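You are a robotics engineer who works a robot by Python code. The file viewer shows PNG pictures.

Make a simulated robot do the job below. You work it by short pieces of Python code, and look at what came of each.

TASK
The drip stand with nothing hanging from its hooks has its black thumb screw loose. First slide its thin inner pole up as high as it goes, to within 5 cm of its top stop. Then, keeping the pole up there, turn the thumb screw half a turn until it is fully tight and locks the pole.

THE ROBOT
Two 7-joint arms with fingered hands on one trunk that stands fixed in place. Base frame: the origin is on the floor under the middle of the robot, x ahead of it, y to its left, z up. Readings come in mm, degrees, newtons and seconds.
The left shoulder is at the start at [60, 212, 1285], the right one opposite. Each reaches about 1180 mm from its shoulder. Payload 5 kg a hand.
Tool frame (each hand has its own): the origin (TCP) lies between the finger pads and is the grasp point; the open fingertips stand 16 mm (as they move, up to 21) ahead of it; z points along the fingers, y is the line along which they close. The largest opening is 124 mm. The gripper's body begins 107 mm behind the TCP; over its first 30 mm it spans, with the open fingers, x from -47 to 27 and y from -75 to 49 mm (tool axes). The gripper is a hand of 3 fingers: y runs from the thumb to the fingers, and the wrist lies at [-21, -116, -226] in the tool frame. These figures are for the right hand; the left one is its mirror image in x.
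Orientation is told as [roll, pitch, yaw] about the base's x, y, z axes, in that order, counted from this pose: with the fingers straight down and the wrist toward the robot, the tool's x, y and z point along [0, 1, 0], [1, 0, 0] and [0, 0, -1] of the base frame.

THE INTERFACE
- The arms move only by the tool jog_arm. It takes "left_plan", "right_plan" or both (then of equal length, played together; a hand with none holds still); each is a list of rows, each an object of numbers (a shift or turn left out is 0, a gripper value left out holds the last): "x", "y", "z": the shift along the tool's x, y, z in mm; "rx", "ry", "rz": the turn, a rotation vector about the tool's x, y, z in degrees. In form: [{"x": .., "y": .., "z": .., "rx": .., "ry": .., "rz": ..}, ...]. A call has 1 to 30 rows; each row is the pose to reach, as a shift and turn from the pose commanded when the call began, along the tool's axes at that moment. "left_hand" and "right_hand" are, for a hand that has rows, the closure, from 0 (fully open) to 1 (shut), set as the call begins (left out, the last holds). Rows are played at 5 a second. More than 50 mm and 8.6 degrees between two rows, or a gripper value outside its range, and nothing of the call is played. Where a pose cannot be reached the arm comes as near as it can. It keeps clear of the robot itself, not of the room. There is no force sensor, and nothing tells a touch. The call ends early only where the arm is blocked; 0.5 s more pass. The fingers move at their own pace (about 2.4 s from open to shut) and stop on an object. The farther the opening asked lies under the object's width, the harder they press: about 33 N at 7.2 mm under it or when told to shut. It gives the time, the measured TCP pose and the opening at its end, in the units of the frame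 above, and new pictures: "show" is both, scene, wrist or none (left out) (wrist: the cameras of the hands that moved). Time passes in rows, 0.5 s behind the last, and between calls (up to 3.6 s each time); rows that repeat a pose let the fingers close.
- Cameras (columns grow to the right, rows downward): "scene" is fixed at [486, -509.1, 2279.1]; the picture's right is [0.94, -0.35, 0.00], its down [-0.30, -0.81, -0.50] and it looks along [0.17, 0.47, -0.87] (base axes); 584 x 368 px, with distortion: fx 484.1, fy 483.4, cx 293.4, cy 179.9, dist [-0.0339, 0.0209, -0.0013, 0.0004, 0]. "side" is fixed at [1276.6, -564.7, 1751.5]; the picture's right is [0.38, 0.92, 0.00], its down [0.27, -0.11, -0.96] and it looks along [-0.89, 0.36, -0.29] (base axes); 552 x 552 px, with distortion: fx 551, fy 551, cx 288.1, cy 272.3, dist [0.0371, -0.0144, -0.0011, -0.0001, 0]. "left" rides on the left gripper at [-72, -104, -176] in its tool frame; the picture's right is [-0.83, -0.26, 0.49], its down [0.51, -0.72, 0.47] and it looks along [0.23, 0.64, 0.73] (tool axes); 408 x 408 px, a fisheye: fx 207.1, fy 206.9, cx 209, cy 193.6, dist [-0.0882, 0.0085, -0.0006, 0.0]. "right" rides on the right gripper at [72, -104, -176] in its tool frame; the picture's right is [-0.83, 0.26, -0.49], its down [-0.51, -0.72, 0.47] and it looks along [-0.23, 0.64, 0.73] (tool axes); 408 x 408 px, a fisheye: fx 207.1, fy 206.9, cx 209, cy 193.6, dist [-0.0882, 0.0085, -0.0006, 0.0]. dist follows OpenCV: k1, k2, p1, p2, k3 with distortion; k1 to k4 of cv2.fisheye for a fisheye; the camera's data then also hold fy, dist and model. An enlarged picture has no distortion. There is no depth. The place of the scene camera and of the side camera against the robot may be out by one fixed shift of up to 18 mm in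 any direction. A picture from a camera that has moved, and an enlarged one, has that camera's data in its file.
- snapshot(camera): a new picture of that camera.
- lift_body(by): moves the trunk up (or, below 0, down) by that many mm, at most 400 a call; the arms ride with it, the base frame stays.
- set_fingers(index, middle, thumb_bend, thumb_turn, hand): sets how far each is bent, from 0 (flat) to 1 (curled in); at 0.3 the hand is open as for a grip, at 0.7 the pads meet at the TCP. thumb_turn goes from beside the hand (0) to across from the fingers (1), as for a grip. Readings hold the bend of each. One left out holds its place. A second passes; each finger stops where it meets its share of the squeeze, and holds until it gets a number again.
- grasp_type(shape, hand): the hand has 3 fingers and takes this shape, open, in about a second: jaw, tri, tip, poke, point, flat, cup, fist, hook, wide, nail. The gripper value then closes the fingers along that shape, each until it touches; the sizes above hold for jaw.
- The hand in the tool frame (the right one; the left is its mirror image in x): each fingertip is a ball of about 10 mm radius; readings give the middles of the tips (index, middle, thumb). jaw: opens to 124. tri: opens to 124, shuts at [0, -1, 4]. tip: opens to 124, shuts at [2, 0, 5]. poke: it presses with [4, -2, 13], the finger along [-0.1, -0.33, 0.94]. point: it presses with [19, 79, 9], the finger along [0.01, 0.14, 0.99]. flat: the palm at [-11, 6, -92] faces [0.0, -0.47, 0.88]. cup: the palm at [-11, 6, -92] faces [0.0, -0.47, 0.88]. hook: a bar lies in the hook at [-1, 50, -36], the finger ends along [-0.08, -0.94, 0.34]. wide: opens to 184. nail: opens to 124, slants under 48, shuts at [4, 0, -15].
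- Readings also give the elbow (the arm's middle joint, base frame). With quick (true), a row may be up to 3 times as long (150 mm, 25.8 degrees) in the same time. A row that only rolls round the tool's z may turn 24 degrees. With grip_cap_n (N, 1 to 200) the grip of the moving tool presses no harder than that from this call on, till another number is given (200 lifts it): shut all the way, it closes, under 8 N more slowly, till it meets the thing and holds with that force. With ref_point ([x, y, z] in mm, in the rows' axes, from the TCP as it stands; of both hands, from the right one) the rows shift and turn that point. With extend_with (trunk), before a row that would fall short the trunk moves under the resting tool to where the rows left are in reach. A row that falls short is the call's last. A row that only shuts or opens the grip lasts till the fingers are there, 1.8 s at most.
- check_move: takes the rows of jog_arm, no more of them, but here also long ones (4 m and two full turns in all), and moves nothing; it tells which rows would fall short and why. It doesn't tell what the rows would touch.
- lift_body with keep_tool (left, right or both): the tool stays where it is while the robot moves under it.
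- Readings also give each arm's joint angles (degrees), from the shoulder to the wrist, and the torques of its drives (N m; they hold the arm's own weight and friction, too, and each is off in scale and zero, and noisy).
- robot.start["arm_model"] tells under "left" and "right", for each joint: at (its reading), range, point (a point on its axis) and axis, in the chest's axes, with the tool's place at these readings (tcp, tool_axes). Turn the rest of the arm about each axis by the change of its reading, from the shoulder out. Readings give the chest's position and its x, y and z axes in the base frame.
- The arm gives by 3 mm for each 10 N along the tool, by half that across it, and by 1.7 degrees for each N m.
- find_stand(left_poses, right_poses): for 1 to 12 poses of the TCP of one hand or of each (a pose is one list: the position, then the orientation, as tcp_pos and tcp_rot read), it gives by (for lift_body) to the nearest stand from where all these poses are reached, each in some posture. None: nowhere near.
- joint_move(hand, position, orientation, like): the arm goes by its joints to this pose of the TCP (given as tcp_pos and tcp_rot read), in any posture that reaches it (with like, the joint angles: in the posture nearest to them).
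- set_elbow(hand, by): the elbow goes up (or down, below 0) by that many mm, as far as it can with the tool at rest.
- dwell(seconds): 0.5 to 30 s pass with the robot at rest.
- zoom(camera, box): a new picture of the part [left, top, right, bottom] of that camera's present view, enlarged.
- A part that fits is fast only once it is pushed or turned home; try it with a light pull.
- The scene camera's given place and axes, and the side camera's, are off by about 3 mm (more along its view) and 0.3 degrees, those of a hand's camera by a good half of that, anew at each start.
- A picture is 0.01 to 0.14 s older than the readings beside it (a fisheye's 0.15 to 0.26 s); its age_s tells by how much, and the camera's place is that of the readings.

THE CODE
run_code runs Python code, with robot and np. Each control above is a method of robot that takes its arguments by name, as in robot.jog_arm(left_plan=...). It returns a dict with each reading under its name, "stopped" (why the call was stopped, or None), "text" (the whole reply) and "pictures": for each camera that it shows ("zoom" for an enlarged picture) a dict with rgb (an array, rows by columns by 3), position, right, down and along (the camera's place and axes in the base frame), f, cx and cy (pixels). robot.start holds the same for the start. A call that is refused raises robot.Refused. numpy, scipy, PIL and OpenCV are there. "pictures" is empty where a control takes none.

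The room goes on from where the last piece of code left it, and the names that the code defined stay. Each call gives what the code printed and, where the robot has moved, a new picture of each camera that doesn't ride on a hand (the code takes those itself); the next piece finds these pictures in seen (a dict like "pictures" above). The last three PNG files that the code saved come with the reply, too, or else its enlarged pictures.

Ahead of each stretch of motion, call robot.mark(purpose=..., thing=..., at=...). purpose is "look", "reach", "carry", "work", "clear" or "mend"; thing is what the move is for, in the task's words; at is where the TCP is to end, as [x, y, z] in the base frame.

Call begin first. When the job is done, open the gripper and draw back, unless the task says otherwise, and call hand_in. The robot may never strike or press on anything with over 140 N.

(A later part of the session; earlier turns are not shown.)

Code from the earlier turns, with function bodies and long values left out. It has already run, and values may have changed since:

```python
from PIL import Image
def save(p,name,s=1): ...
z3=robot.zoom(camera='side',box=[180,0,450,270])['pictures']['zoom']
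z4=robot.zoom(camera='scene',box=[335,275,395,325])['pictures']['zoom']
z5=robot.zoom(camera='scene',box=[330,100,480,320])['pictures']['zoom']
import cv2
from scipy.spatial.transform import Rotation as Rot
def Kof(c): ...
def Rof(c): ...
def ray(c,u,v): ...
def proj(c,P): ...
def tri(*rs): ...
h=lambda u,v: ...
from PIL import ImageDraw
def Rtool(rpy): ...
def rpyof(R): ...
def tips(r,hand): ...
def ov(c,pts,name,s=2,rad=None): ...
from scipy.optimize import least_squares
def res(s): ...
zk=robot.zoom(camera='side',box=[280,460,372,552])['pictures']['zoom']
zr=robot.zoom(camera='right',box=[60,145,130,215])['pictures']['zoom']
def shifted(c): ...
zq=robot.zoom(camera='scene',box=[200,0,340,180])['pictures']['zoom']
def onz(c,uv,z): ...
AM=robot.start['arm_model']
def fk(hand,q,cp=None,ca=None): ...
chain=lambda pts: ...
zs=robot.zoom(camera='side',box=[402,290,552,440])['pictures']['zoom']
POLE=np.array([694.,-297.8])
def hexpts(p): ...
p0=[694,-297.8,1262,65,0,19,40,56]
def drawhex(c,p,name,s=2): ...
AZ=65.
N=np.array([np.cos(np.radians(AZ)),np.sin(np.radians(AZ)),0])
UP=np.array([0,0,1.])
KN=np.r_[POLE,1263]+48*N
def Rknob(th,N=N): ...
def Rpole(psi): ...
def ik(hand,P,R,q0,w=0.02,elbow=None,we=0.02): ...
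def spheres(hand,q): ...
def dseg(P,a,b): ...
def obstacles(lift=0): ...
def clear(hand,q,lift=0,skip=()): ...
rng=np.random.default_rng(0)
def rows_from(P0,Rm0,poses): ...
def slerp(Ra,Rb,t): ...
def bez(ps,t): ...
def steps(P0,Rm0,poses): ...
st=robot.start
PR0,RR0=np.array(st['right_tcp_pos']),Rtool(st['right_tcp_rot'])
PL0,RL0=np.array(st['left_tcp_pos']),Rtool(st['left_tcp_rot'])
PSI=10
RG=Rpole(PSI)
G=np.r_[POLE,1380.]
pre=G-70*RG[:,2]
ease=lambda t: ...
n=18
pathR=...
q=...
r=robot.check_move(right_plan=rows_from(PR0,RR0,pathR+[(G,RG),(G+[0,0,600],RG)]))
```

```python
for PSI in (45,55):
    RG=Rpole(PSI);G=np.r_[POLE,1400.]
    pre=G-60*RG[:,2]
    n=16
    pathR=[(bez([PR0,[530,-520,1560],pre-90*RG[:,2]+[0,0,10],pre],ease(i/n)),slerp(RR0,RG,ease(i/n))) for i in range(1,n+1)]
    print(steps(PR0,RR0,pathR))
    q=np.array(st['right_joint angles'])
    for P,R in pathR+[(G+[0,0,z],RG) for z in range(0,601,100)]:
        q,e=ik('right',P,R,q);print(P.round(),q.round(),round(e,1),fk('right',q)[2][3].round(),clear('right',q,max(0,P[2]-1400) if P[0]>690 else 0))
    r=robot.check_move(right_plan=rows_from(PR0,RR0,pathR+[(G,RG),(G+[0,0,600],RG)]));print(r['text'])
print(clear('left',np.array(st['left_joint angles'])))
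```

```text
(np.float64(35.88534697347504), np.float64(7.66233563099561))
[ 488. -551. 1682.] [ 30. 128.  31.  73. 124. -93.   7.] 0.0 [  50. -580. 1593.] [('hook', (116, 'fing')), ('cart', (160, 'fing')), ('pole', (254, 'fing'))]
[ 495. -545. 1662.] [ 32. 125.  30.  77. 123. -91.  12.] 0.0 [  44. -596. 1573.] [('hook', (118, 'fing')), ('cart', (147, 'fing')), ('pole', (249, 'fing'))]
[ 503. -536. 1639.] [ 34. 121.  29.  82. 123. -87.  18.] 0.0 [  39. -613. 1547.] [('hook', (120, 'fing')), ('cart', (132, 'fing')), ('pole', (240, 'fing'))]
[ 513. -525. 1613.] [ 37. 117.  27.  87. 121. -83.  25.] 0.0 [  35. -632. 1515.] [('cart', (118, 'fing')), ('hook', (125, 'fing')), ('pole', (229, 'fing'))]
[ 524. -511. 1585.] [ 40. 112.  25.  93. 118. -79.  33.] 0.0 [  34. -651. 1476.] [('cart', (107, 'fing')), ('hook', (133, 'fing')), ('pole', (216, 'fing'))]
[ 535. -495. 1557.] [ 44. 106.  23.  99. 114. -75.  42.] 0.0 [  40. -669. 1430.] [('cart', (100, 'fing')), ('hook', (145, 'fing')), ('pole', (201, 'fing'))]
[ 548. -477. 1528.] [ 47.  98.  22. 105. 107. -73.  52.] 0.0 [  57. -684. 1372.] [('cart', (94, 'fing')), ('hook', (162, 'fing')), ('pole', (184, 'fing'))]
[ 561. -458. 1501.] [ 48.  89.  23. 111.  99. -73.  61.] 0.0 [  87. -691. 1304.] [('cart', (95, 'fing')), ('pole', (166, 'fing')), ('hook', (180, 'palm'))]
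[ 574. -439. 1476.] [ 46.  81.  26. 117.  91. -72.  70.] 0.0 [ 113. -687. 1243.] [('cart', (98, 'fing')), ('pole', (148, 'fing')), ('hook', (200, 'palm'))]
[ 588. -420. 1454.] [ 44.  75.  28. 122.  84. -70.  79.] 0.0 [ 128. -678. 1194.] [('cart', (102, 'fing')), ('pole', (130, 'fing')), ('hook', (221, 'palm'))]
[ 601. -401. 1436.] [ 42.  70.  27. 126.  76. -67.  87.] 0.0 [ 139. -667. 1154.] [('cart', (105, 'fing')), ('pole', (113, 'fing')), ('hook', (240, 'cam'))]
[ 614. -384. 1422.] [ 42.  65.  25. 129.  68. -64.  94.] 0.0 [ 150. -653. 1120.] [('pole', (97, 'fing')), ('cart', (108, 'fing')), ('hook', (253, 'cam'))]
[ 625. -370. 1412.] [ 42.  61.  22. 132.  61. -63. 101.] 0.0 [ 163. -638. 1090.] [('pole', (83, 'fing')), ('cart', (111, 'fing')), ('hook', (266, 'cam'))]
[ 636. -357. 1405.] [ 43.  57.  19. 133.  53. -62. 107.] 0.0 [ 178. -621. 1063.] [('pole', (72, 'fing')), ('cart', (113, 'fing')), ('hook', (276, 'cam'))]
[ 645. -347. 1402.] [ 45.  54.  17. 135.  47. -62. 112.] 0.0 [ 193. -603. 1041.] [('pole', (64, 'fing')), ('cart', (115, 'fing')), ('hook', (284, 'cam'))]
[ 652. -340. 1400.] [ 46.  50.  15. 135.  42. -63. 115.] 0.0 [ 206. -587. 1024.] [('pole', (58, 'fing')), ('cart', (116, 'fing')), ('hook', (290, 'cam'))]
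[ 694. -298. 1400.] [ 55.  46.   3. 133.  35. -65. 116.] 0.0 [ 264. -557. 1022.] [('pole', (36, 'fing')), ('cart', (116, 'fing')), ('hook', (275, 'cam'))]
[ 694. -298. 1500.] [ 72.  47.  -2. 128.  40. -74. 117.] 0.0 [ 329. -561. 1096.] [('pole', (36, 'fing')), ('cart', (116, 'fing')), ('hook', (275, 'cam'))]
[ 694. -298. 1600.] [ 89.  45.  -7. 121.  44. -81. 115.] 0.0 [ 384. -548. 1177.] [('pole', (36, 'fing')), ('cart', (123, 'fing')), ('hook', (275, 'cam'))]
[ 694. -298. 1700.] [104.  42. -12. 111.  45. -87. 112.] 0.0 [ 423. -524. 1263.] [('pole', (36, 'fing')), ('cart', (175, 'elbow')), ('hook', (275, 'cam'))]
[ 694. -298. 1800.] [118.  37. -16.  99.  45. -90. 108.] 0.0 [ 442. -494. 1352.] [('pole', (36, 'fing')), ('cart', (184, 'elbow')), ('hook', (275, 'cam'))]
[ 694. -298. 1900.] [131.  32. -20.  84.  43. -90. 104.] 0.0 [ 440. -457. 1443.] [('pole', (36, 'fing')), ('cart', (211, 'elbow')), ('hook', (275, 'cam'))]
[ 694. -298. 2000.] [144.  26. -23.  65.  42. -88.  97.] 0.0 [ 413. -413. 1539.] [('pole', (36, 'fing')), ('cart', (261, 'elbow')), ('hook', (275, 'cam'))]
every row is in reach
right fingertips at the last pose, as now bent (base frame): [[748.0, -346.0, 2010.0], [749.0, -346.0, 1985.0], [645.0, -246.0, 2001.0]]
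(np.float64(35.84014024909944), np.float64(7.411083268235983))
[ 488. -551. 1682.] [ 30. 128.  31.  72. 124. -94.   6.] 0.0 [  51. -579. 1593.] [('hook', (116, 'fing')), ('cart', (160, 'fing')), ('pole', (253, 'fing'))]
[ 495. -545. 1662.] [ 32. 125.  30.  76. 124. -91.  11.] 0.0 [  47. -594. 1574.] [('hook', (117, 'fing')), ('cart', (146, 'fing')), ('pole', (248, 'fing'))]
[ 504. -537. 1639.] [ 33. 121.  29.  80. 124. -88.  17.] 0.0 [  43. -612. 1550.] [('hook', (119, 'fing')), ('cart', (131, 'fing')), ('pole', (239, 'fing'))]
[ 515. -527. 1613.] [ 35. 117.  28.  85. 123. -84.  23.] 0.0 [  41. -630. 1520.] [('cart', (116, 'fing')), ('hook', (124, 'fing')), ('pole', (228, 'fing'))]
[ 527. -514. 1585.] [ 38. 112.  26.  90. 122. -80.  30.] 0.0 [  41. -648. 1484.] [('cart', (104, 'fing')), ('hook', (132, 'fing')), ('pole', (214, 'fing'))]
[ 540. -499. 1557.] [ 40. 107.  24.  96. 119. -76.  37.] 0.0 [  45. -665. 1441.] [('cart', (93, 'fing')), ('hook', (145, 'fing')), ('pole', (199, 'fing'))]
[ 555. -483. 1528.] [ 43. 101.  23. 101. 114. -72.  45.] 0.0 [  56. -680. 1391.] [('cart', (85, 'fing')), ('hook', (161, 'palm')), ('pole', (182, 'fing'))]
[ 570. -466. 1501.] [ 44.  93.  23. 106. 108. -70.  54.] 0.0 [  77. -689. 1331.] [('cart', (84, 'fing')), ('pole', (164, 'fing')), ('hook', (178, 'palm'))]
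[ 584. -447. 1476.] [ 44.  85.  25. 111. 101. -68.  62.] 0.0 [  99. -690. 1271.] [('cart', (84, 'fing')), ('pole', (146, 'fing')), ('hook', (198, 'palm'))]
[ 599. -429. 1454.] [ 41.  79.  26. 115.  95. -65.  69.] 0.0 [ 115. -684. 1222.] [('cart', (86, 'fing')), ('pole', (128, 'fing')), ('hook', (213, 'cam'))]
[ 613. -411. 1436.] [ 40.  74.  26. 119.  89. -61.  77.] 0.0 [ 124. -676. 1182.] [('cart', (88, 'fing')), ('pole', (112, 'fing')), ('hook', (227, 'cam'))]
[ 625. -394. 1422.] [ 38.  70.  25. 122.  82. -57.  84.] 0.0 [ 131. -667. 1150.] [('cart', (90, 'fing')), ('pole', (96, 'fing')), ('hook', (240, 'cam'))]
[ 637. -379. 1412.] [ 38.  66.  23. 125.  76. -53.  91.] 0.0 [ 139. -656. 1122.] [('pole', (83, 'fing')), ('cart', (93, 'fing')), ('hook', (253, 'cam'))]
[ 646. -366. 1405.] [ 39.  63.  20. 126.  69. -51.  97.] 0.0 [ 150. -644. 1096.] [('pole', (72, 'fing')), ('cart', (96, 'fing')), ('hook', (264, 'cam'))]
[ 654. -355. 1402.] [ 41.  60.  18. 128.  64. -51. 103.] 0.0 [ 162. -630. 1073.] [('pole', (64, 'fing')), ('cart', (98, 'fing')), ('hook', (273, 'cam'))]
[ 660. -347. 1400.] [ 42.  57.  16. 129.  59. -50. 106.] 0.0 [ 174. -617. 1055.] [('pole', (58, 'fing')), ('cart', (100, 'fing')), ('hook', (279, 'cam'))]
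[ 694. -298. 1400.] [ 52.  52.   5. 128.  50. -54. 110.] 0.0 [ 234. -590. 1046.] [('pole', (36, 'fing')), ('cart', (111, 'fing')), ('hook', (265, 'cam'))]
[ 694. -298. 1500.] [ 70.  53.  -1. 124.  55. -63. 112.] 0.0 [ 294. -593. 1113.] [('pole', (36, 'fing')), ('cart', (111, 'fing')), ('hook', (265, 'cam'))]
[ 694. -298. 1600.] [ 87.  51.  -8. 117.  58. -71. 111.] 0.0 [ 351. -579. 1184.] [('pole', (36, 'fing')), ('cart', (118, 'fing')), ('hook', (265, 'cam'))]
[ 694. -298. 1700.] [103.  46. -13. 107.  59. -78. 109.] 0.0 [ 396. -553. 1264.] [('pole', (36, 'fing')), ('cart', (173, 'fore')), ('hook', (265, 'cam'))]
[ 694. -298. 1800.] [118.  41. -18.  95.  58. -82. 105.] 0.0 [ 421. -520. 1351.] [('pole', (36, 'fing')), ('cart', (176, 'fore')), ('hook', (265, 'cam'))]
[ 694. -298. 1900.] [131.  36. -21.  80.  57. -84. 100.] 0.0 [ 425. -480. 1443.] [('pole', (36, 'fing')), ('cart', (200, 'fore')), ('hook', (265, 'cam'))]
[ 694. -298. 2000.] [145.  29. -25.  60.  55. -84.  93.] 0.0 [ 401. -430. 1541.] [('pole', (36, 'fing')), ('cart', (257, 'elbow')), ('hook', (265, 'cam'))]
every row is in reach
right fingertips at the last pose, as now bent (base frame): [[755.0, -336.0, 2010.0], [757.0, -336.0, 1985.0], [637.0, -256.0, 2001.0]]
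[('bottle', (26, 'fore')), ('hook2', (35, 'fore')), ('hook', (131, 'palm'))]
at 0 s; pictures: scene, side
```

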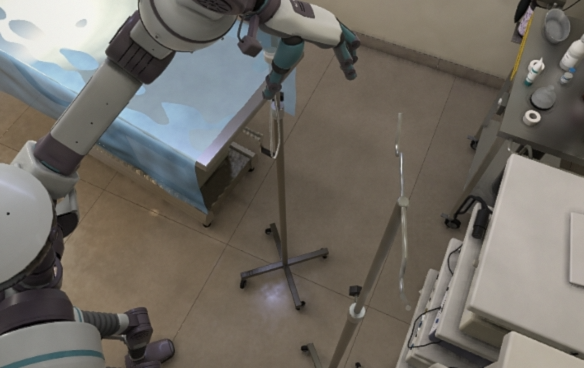

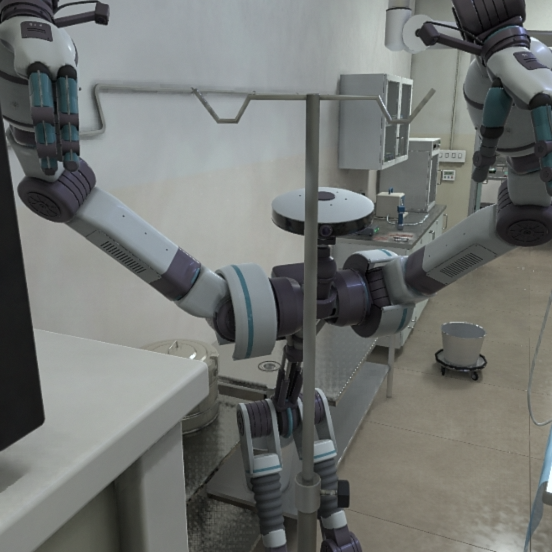

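```python
PSI=45;RG=Rpole(PSI);G=np.r_[POLE,1400.]
pre=G-50*RG[:,2]
n=16
pathR=[(bez([PR0,[520,-510,1560],pre-90*RG[:,2]+[0,0,10],pre],ease(i/n)),slerp(RR0,RG,ease(i/n))) for i in range(1,n+1)]
cmd={'left':(PL0,RL0),'right':(PR0,RR0)}
def show(r):
    print('t',r['clock'],'stopped',r['stopped'])
    for hd in('left','right'):
        print(hd,r[hd+'_tcp_pos'],r[hd+'_tcp_rot'],'open',r[hd+'_opening'],'q',r[hd+'_joint angles'],'\n   tq',r[hd+'_joint torques'],'elbow',r[hd+'_elbow'],'tips',r[hd+'_fingertips'])
    print('chest',r['chest position'],r['chest axes'][0])
def go(left=None,right=None,**kw):
    global last
    a={}
    if left: a['left_plan']=rows_from(*cmd['left'],left)
    if right: a['right_plan']=rows_from(*cmd['right'],right)
    r=robot.jog_arm(**a,**kw)
    if left: cmd['left']=left[-1]
    if right: cmd['right']=right[-1]
    last=r
    return r
robot.mark(purpose='reach',thing='thin inner pole of the drip stand',at=G.tolist())
r=go(right=pathR,right_hand=0.45,show='wrist');show(r);print(r['text'][:300])
c=r['pictures']['right']
ov(c,[np.r_[POLE,z] for z in (1283,1330,1400,1470,1550)]+[KN],'a.png',2)
zz=robot.zoom(camera='side',box=[200,330,400,530])['pictures']['zoom']
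ov(shifted(zz),list(tips(r,'right'))+[G],'b.png',2,10)
zy=robot.zoom(camera='scene',box=[290,240,430,368])['pictures']['zoom']
ov(shifted(zy),list(tips(r,'right'))+[G],'c.png',2,10)
```

```text
t 3.8 stopped None
left [693.4, 6.0, 1668.4] [0.0, 0.0, 0.0] open 123.5 q [147.1, 13.4, -59.5, 63.6, 73.1, -115.2, 45.8] 
   tq [34.27, 5.17, 5.87, -3.57, -1.41, 1.32, -0.63] elbow [440.3, 293.4, 1564.6] tips [[-8.2, 71.6, 4.2], [15.6, 70.9, 5.4], [0.2, -71.8, 1.1]]
right [658.5, -332.6, 1400.3] [89.8, 0.1, -44.8] open 67.7 q [47.0, 50.2, 12.8, 134.9, 41.7, -63.0, 115.4] 
   tq [20.92, 23.8, 12.11, 3.68, -0.84, 2.0, -0.33] elbow [214.7, -582.4, 1022.8] tips [[8.1, 43.5, 5.4], [-14.5, 43.7, 4.6], [0.1, -44.6, 3.2]]
chest [41.1, -0.2, 1293.0] [0.9212, 0.0001, -0.3892]
clock: 3.8
left_tcp_pos: [693.4, 6.0, 1668.4]
left_tcp_rot: [0.0, 0.0, 0.0]
left_opening: 123.5
left_shape: jaw
left_bend: [0.3, 0.3, 0.3, 0.97]
left_fingertips: [[-8.2, 71.6, 4.2], [15.6, 70.9, 5.4], [0.2, -71.8, 1.1]]
left_joint angles: [147.1, 13.4, -59.5, 63.6, 73.1, -115.2, 45.8]
left_joint tor
at 4 s; pictures: scene, side, a.png, b.png, c.png
```

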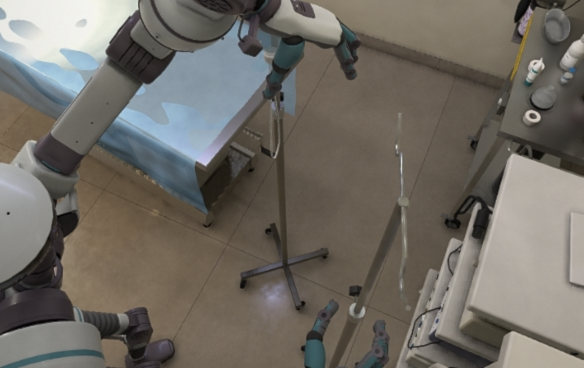

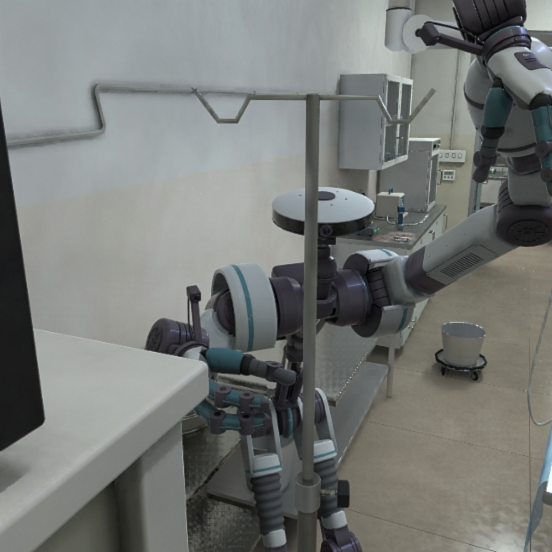

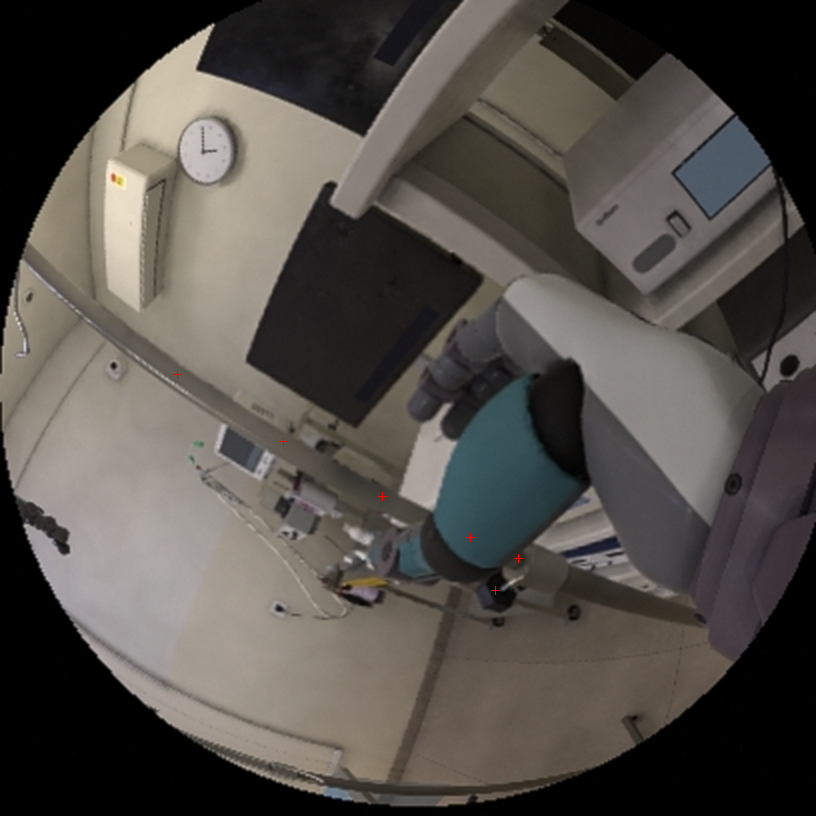

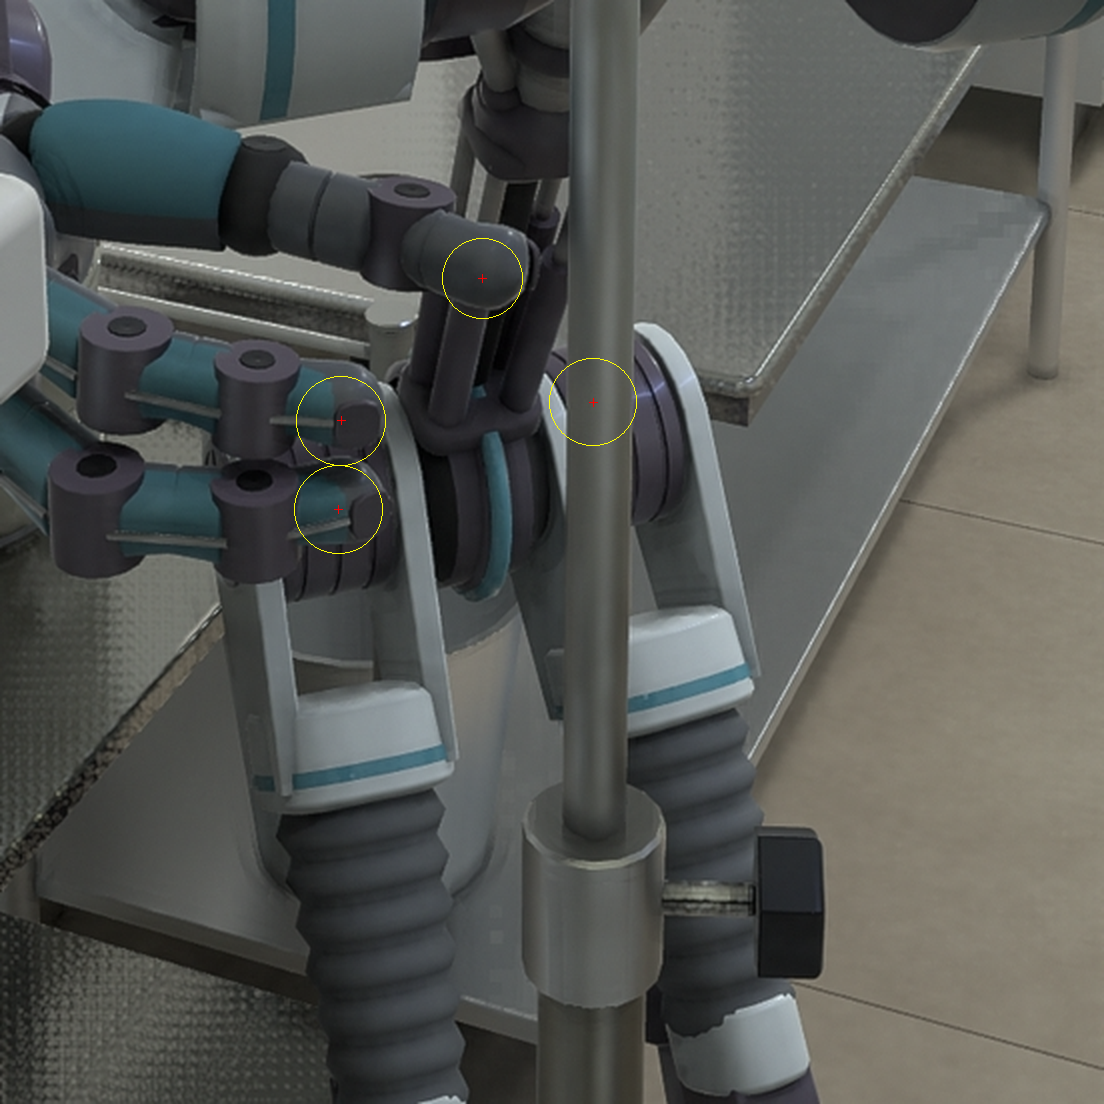

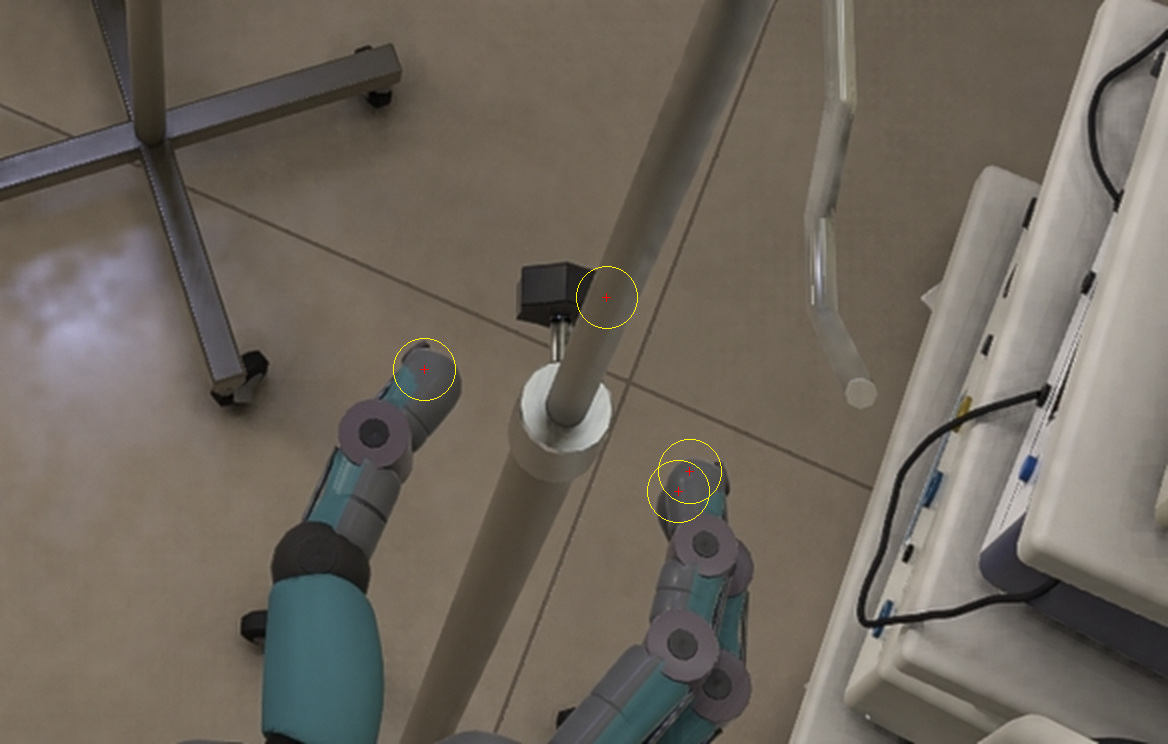

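```python
zw=robot.zoom(camera='right',box=[120,200,220,300])['pictures']['zoom']
ov(zw,[np.r_[POLE,z] for z in (1380,1400,1430,1460)],'a.png',2,8)
zw2=robot.zoom(camera='right',box=[225,255,305,335])['pictures']['zoom']
drawhex(zw2,[694,-297.8,1263,65,0,18.5,40,56],'b.png')
zcol0=robot.zoom(camera='side',box=[280,460,372,552])['pictures']['zoom']
zw3=robot.zoom(camera='right',box=[0,90,120,260])['pictures']['zoom'];save(zw3,'c.png',2)
```

```text
at 4 s; pictures: a.png, b.png, c.png
```

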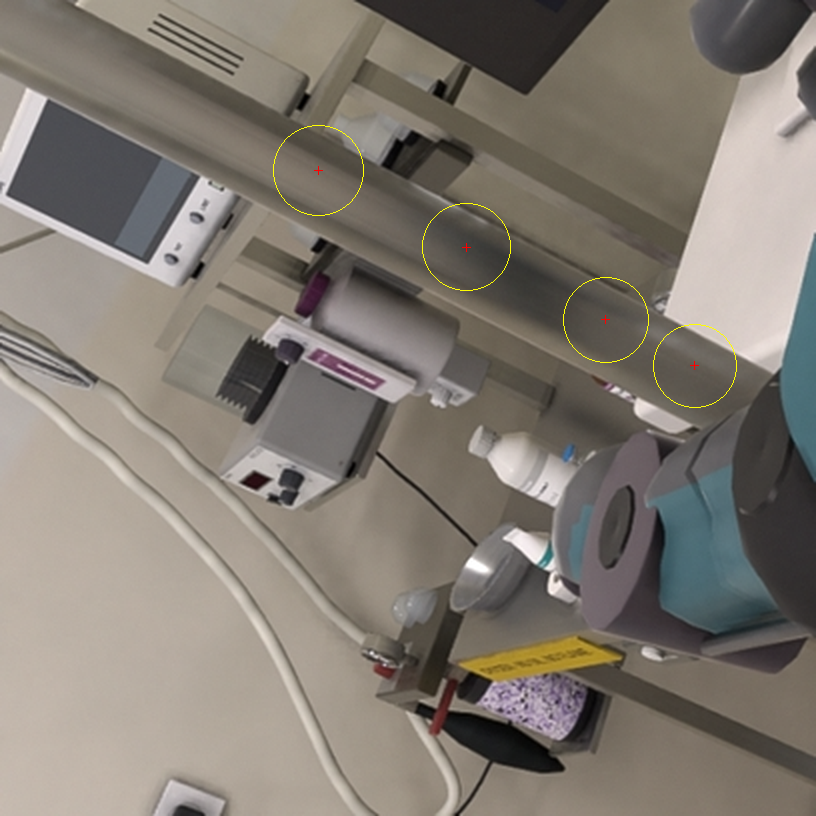

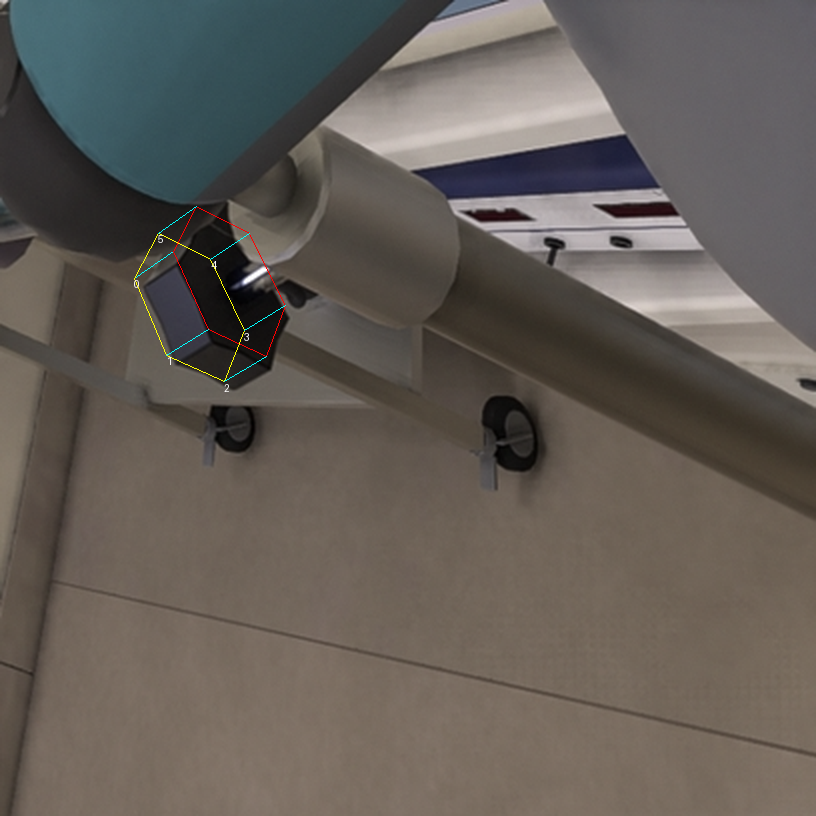

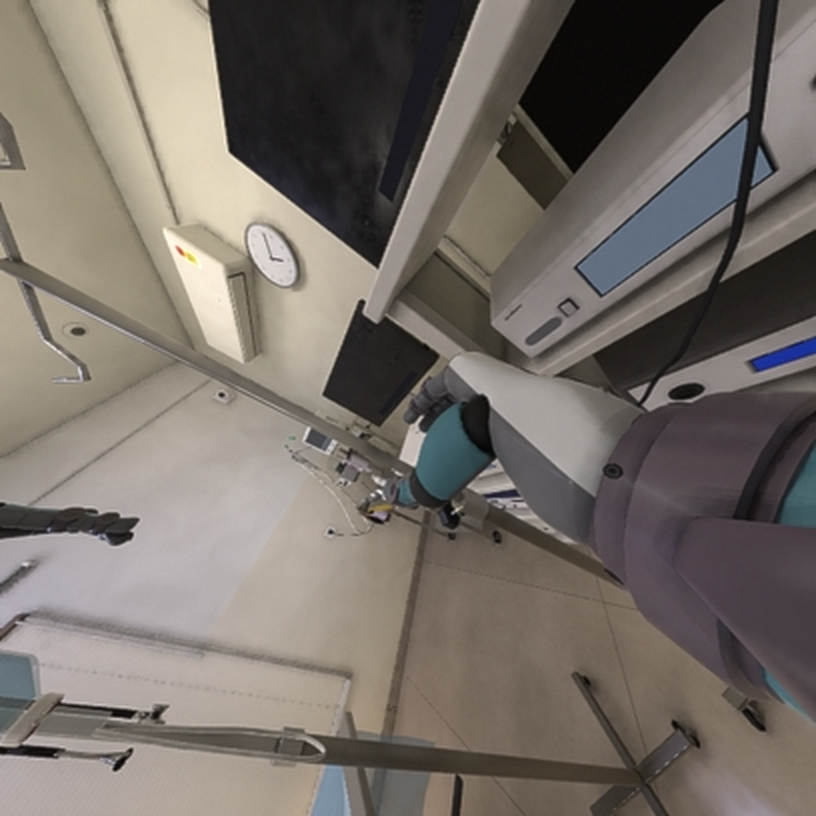

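```python
POLE=np.array([693.3,-297.2])
G=np.r_[POLE,1400.]+2*RG[:,2]
P0=cmd['right'][0]
r=go(right=[(P0+(G-P0)*t,RG) for t in (0.35,0.7,0.92,1)])
r=go(right=[(G,RG)],right_hand=1.0,grip_cap_n=12,show='wrist');show(r)
zcol1=robot.zoom(camera='side',box=[280,460,372,552])['pictures']['zoom']
def shift(a,b,box):
    A=cv2.cvtColor(a['rgb'],cv2.COLOR_RGB2GRAY);B=cv2.cvtColor(b['rgb'],cv2.COLOR_RGB2GRAY)
    x0,y0,x1,y1=box;m=cv2.matchTemplate(B,A[y0:y1,x0:x1],cv2.TM_CCOEFF_NORMED);_,v,_,l=cv2.minMaxLoc(m)
    return l[0]-x0,l[1]-y0,round(v,2)
COLBOX=(90,105,242,320)
print(shift(zcol0,zcol1,COLBOX))
zz=robot.zoom(camera='side',box=[250,350,370,470])['pictures']['zoom'];save(zz,'a.png',1.5)
zy=robot.zoom(camera='scene',box=[320,250,410,330])['pictures']['zoom'];save(zy,'b.png',1.5)
save(r['pictures']['right'],'c.png',2)
```

```text
t 7.8 stopped None
left [694.4, 5.2, 1667.0] [0.0, 0.0, 0.0] open 123.5 q [147.1, 13.4, -59.5, 63.6, 73.1, -115.2, 45.8] 
   tq [34.62, 4.82, 5.35, -4.21, -1.43, 1.21, -0.7] elbow [440.3, 293.4, 1564.6] tips [[-8.2, 71.6, 4.2], [15.6, 70.9, 5.4], [0.2, -71.8, 1.1]]
right [696.3, -295.6, 1399.6] [89.8, 0.0, -44.8] open 8.3 q [54.7, 46.8, 2.7, 132.6, 35.1, -64.6, 117.1] 
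   tq [24.44, 20.77, 12.57, 5.04, -1.22, 1.63, -0.29] elbow [261.9, -560.0, 1025.3] tips [[9.4, 11.0, 5.1], [-15.7, 10.8, 4.8], [-0.6, -15.8, 2.2]]
chest [41.9, -0.3, 1293.5] [0.921, -0.0001, -0.3895]
(-1, 0, 0.97)
at 8 s; pictures: scene, side, a.png, b.png, c.png
```

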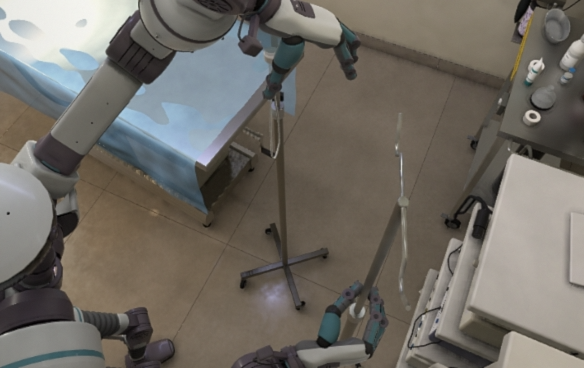

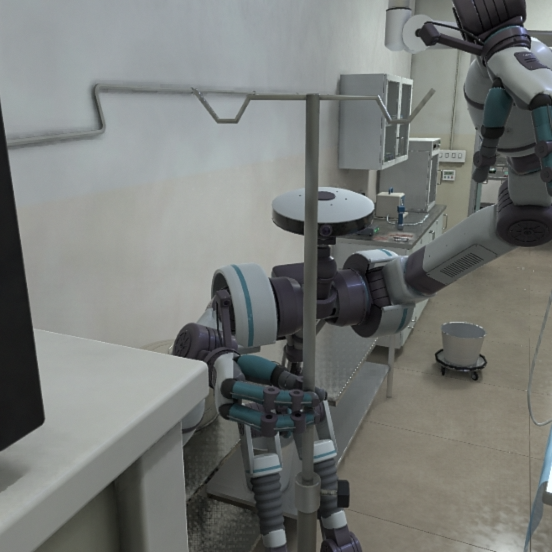

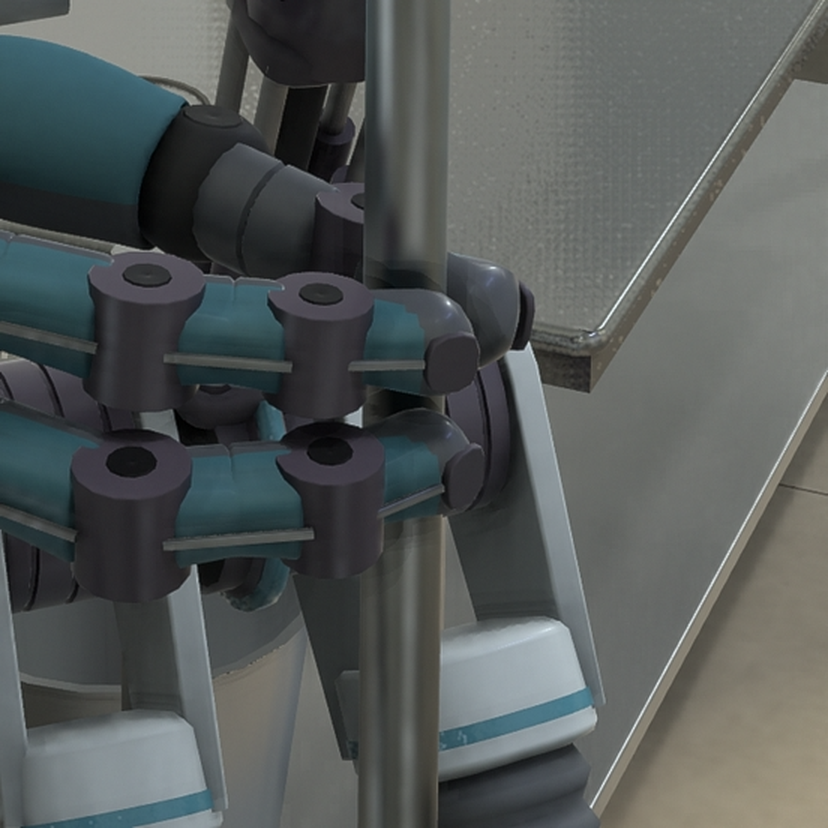

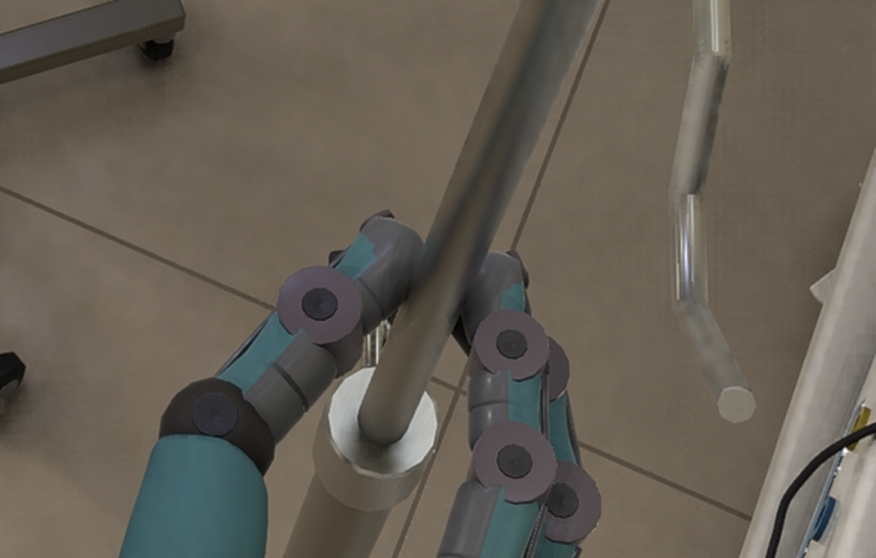

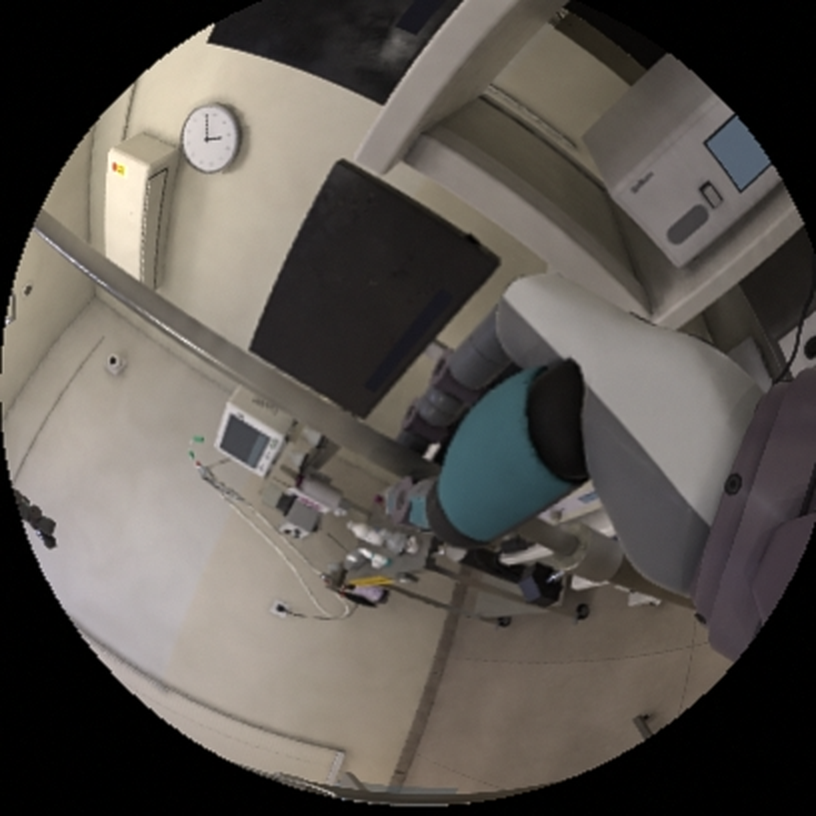

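```python
robot.mark(purpose='work',thing='slide the thin inner pole up to its top stop',at=[float(G[0]),float(G[1]),1700.])
def lift(dz,n):
    P0=cmd['right'][0]
    return go(right=[(P0+[0,0,dz*ease(i/n)],RG) for i in range(1,n+1)])
def collar():
    z=robot.zoom(camera='side',box=[280,460,372,552])['pictures']['zoom']
    return shift(zcol0,z,COLBOX),z
def zonpole(c,u,v,xy=None):
    xy=POLE if xy is None else xy
    o,d=ray(c,u,v);t=(xy-o[:2])@d[:2]/(d[:2]@d[:2]);return (o+t*d).round(1)
r=lift(70,6);show(r)
s,z=collar();print(s)
zt=robot.zoom(camera='side',box=[180,0,450,270])['pictures']['zoom'];save(zt,'a.png',2)
zy=robot.zoom(camera='scene',box=[320,240,410,330])['pictures']['zoom'];save(zy,'b.png',1.5)
print(zonpole(shifted(z3),*h(544,382)))
```

```text
t 9.5 stopped None
left [694.2, 5.3, 1667.1] [0.0, 0.0, 0.0] open 123.5 q [147.1, 13.4, -59.5, 63.7, 73.1, -115.2, 45.8] 
   tq [35.07, 4.82, 5.86, -3.9, -1.36, 1.34, -0.65] elbow [440.3, 293.4, 1564.6] tips [[-8.2, 71.6, 4.2], [15.6, 70.9, 5.4], [0.2, -71.8, 1.1]]
right [695.8, -294.8, 1470.3] [89.7, 0.1, -44.9] open 4.3 q [66.9, 48.1, -1.2, 129.5, 39.2, -70.8, 117.9] 
   tq [27.79, 18.81, 13.94, 3.84, -1.61, 2.42, -0.18] elbow [308.2, -570.1, 1080.7] tips [[8.3, 5.7, 4.1], [-15.1, 4.7, 1.2], [0.2, -9.5, 1.0]]
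chest [41.6, -0.3, 1293.7] [0.9212, -0.0001, -0.389]
(-51, -6, 0.72)
[ 694.1 -295.4 1774.9]
at 10 s; pictures: scene, side, a.png, b.png
```

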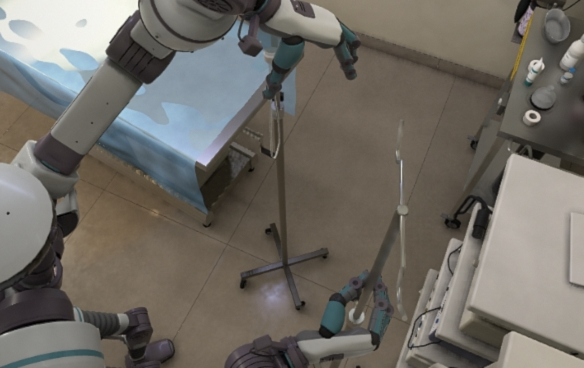

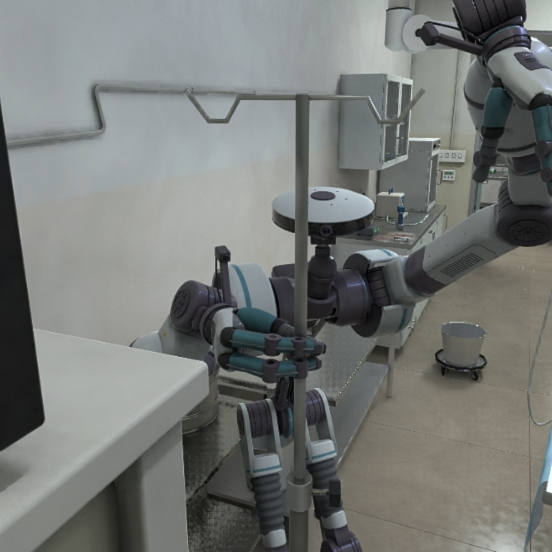

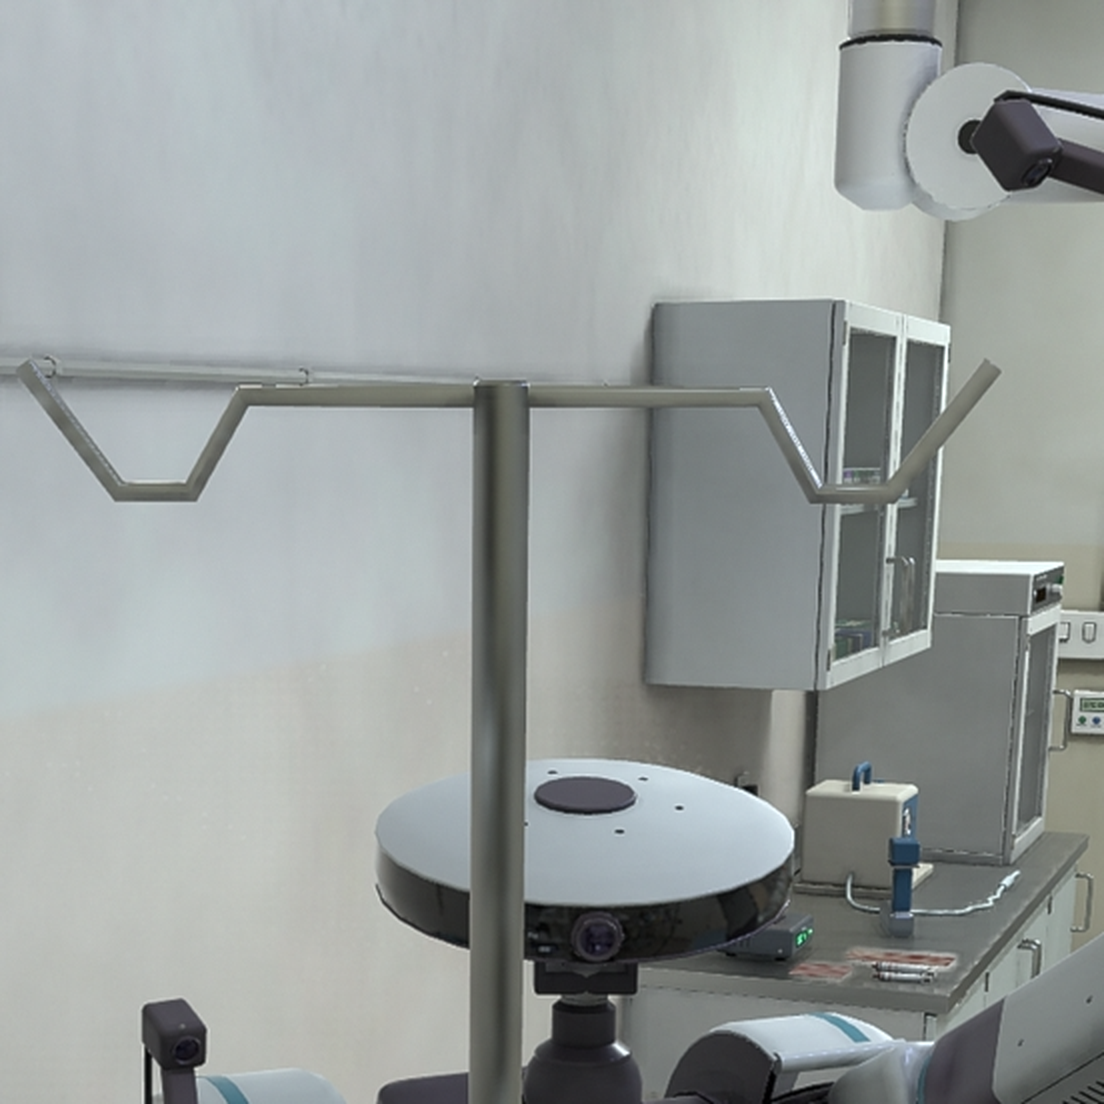

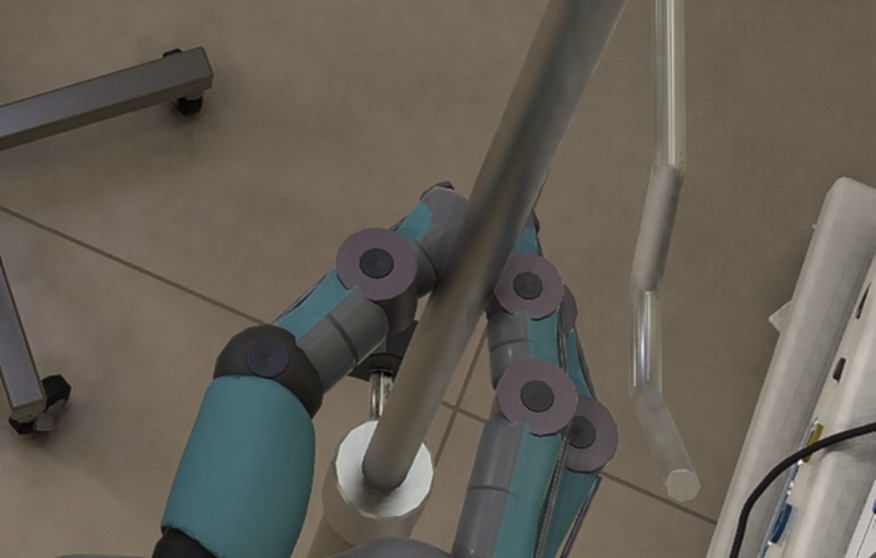

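```python
z5b=robot.zoom(camera='scene',box=[330,100,480,320])['pictures']['zoom'];save(z5b,'a.png',2)
print(shift(z5,z5b,(275,158,302,185)), shift(z3,zt,(245,180,300,215)))
zw=robot.zoom(camera='right',box=[140,160,280,300])['pictures']['zoom'];save(zw,'b.png',2)
zz=robot.zoom(camera='side',box=[240,300,350,410])['pictures']['zoom'];save(zz,'c.png',2)
print(last['right_bend'])
```

```text
(-2, 14, 0.89) (-21, 0, 0.98)
[0.71, 0.71, 0.68, 1.0]
at 10 s; pictures: a.png, b.png, c.png
```

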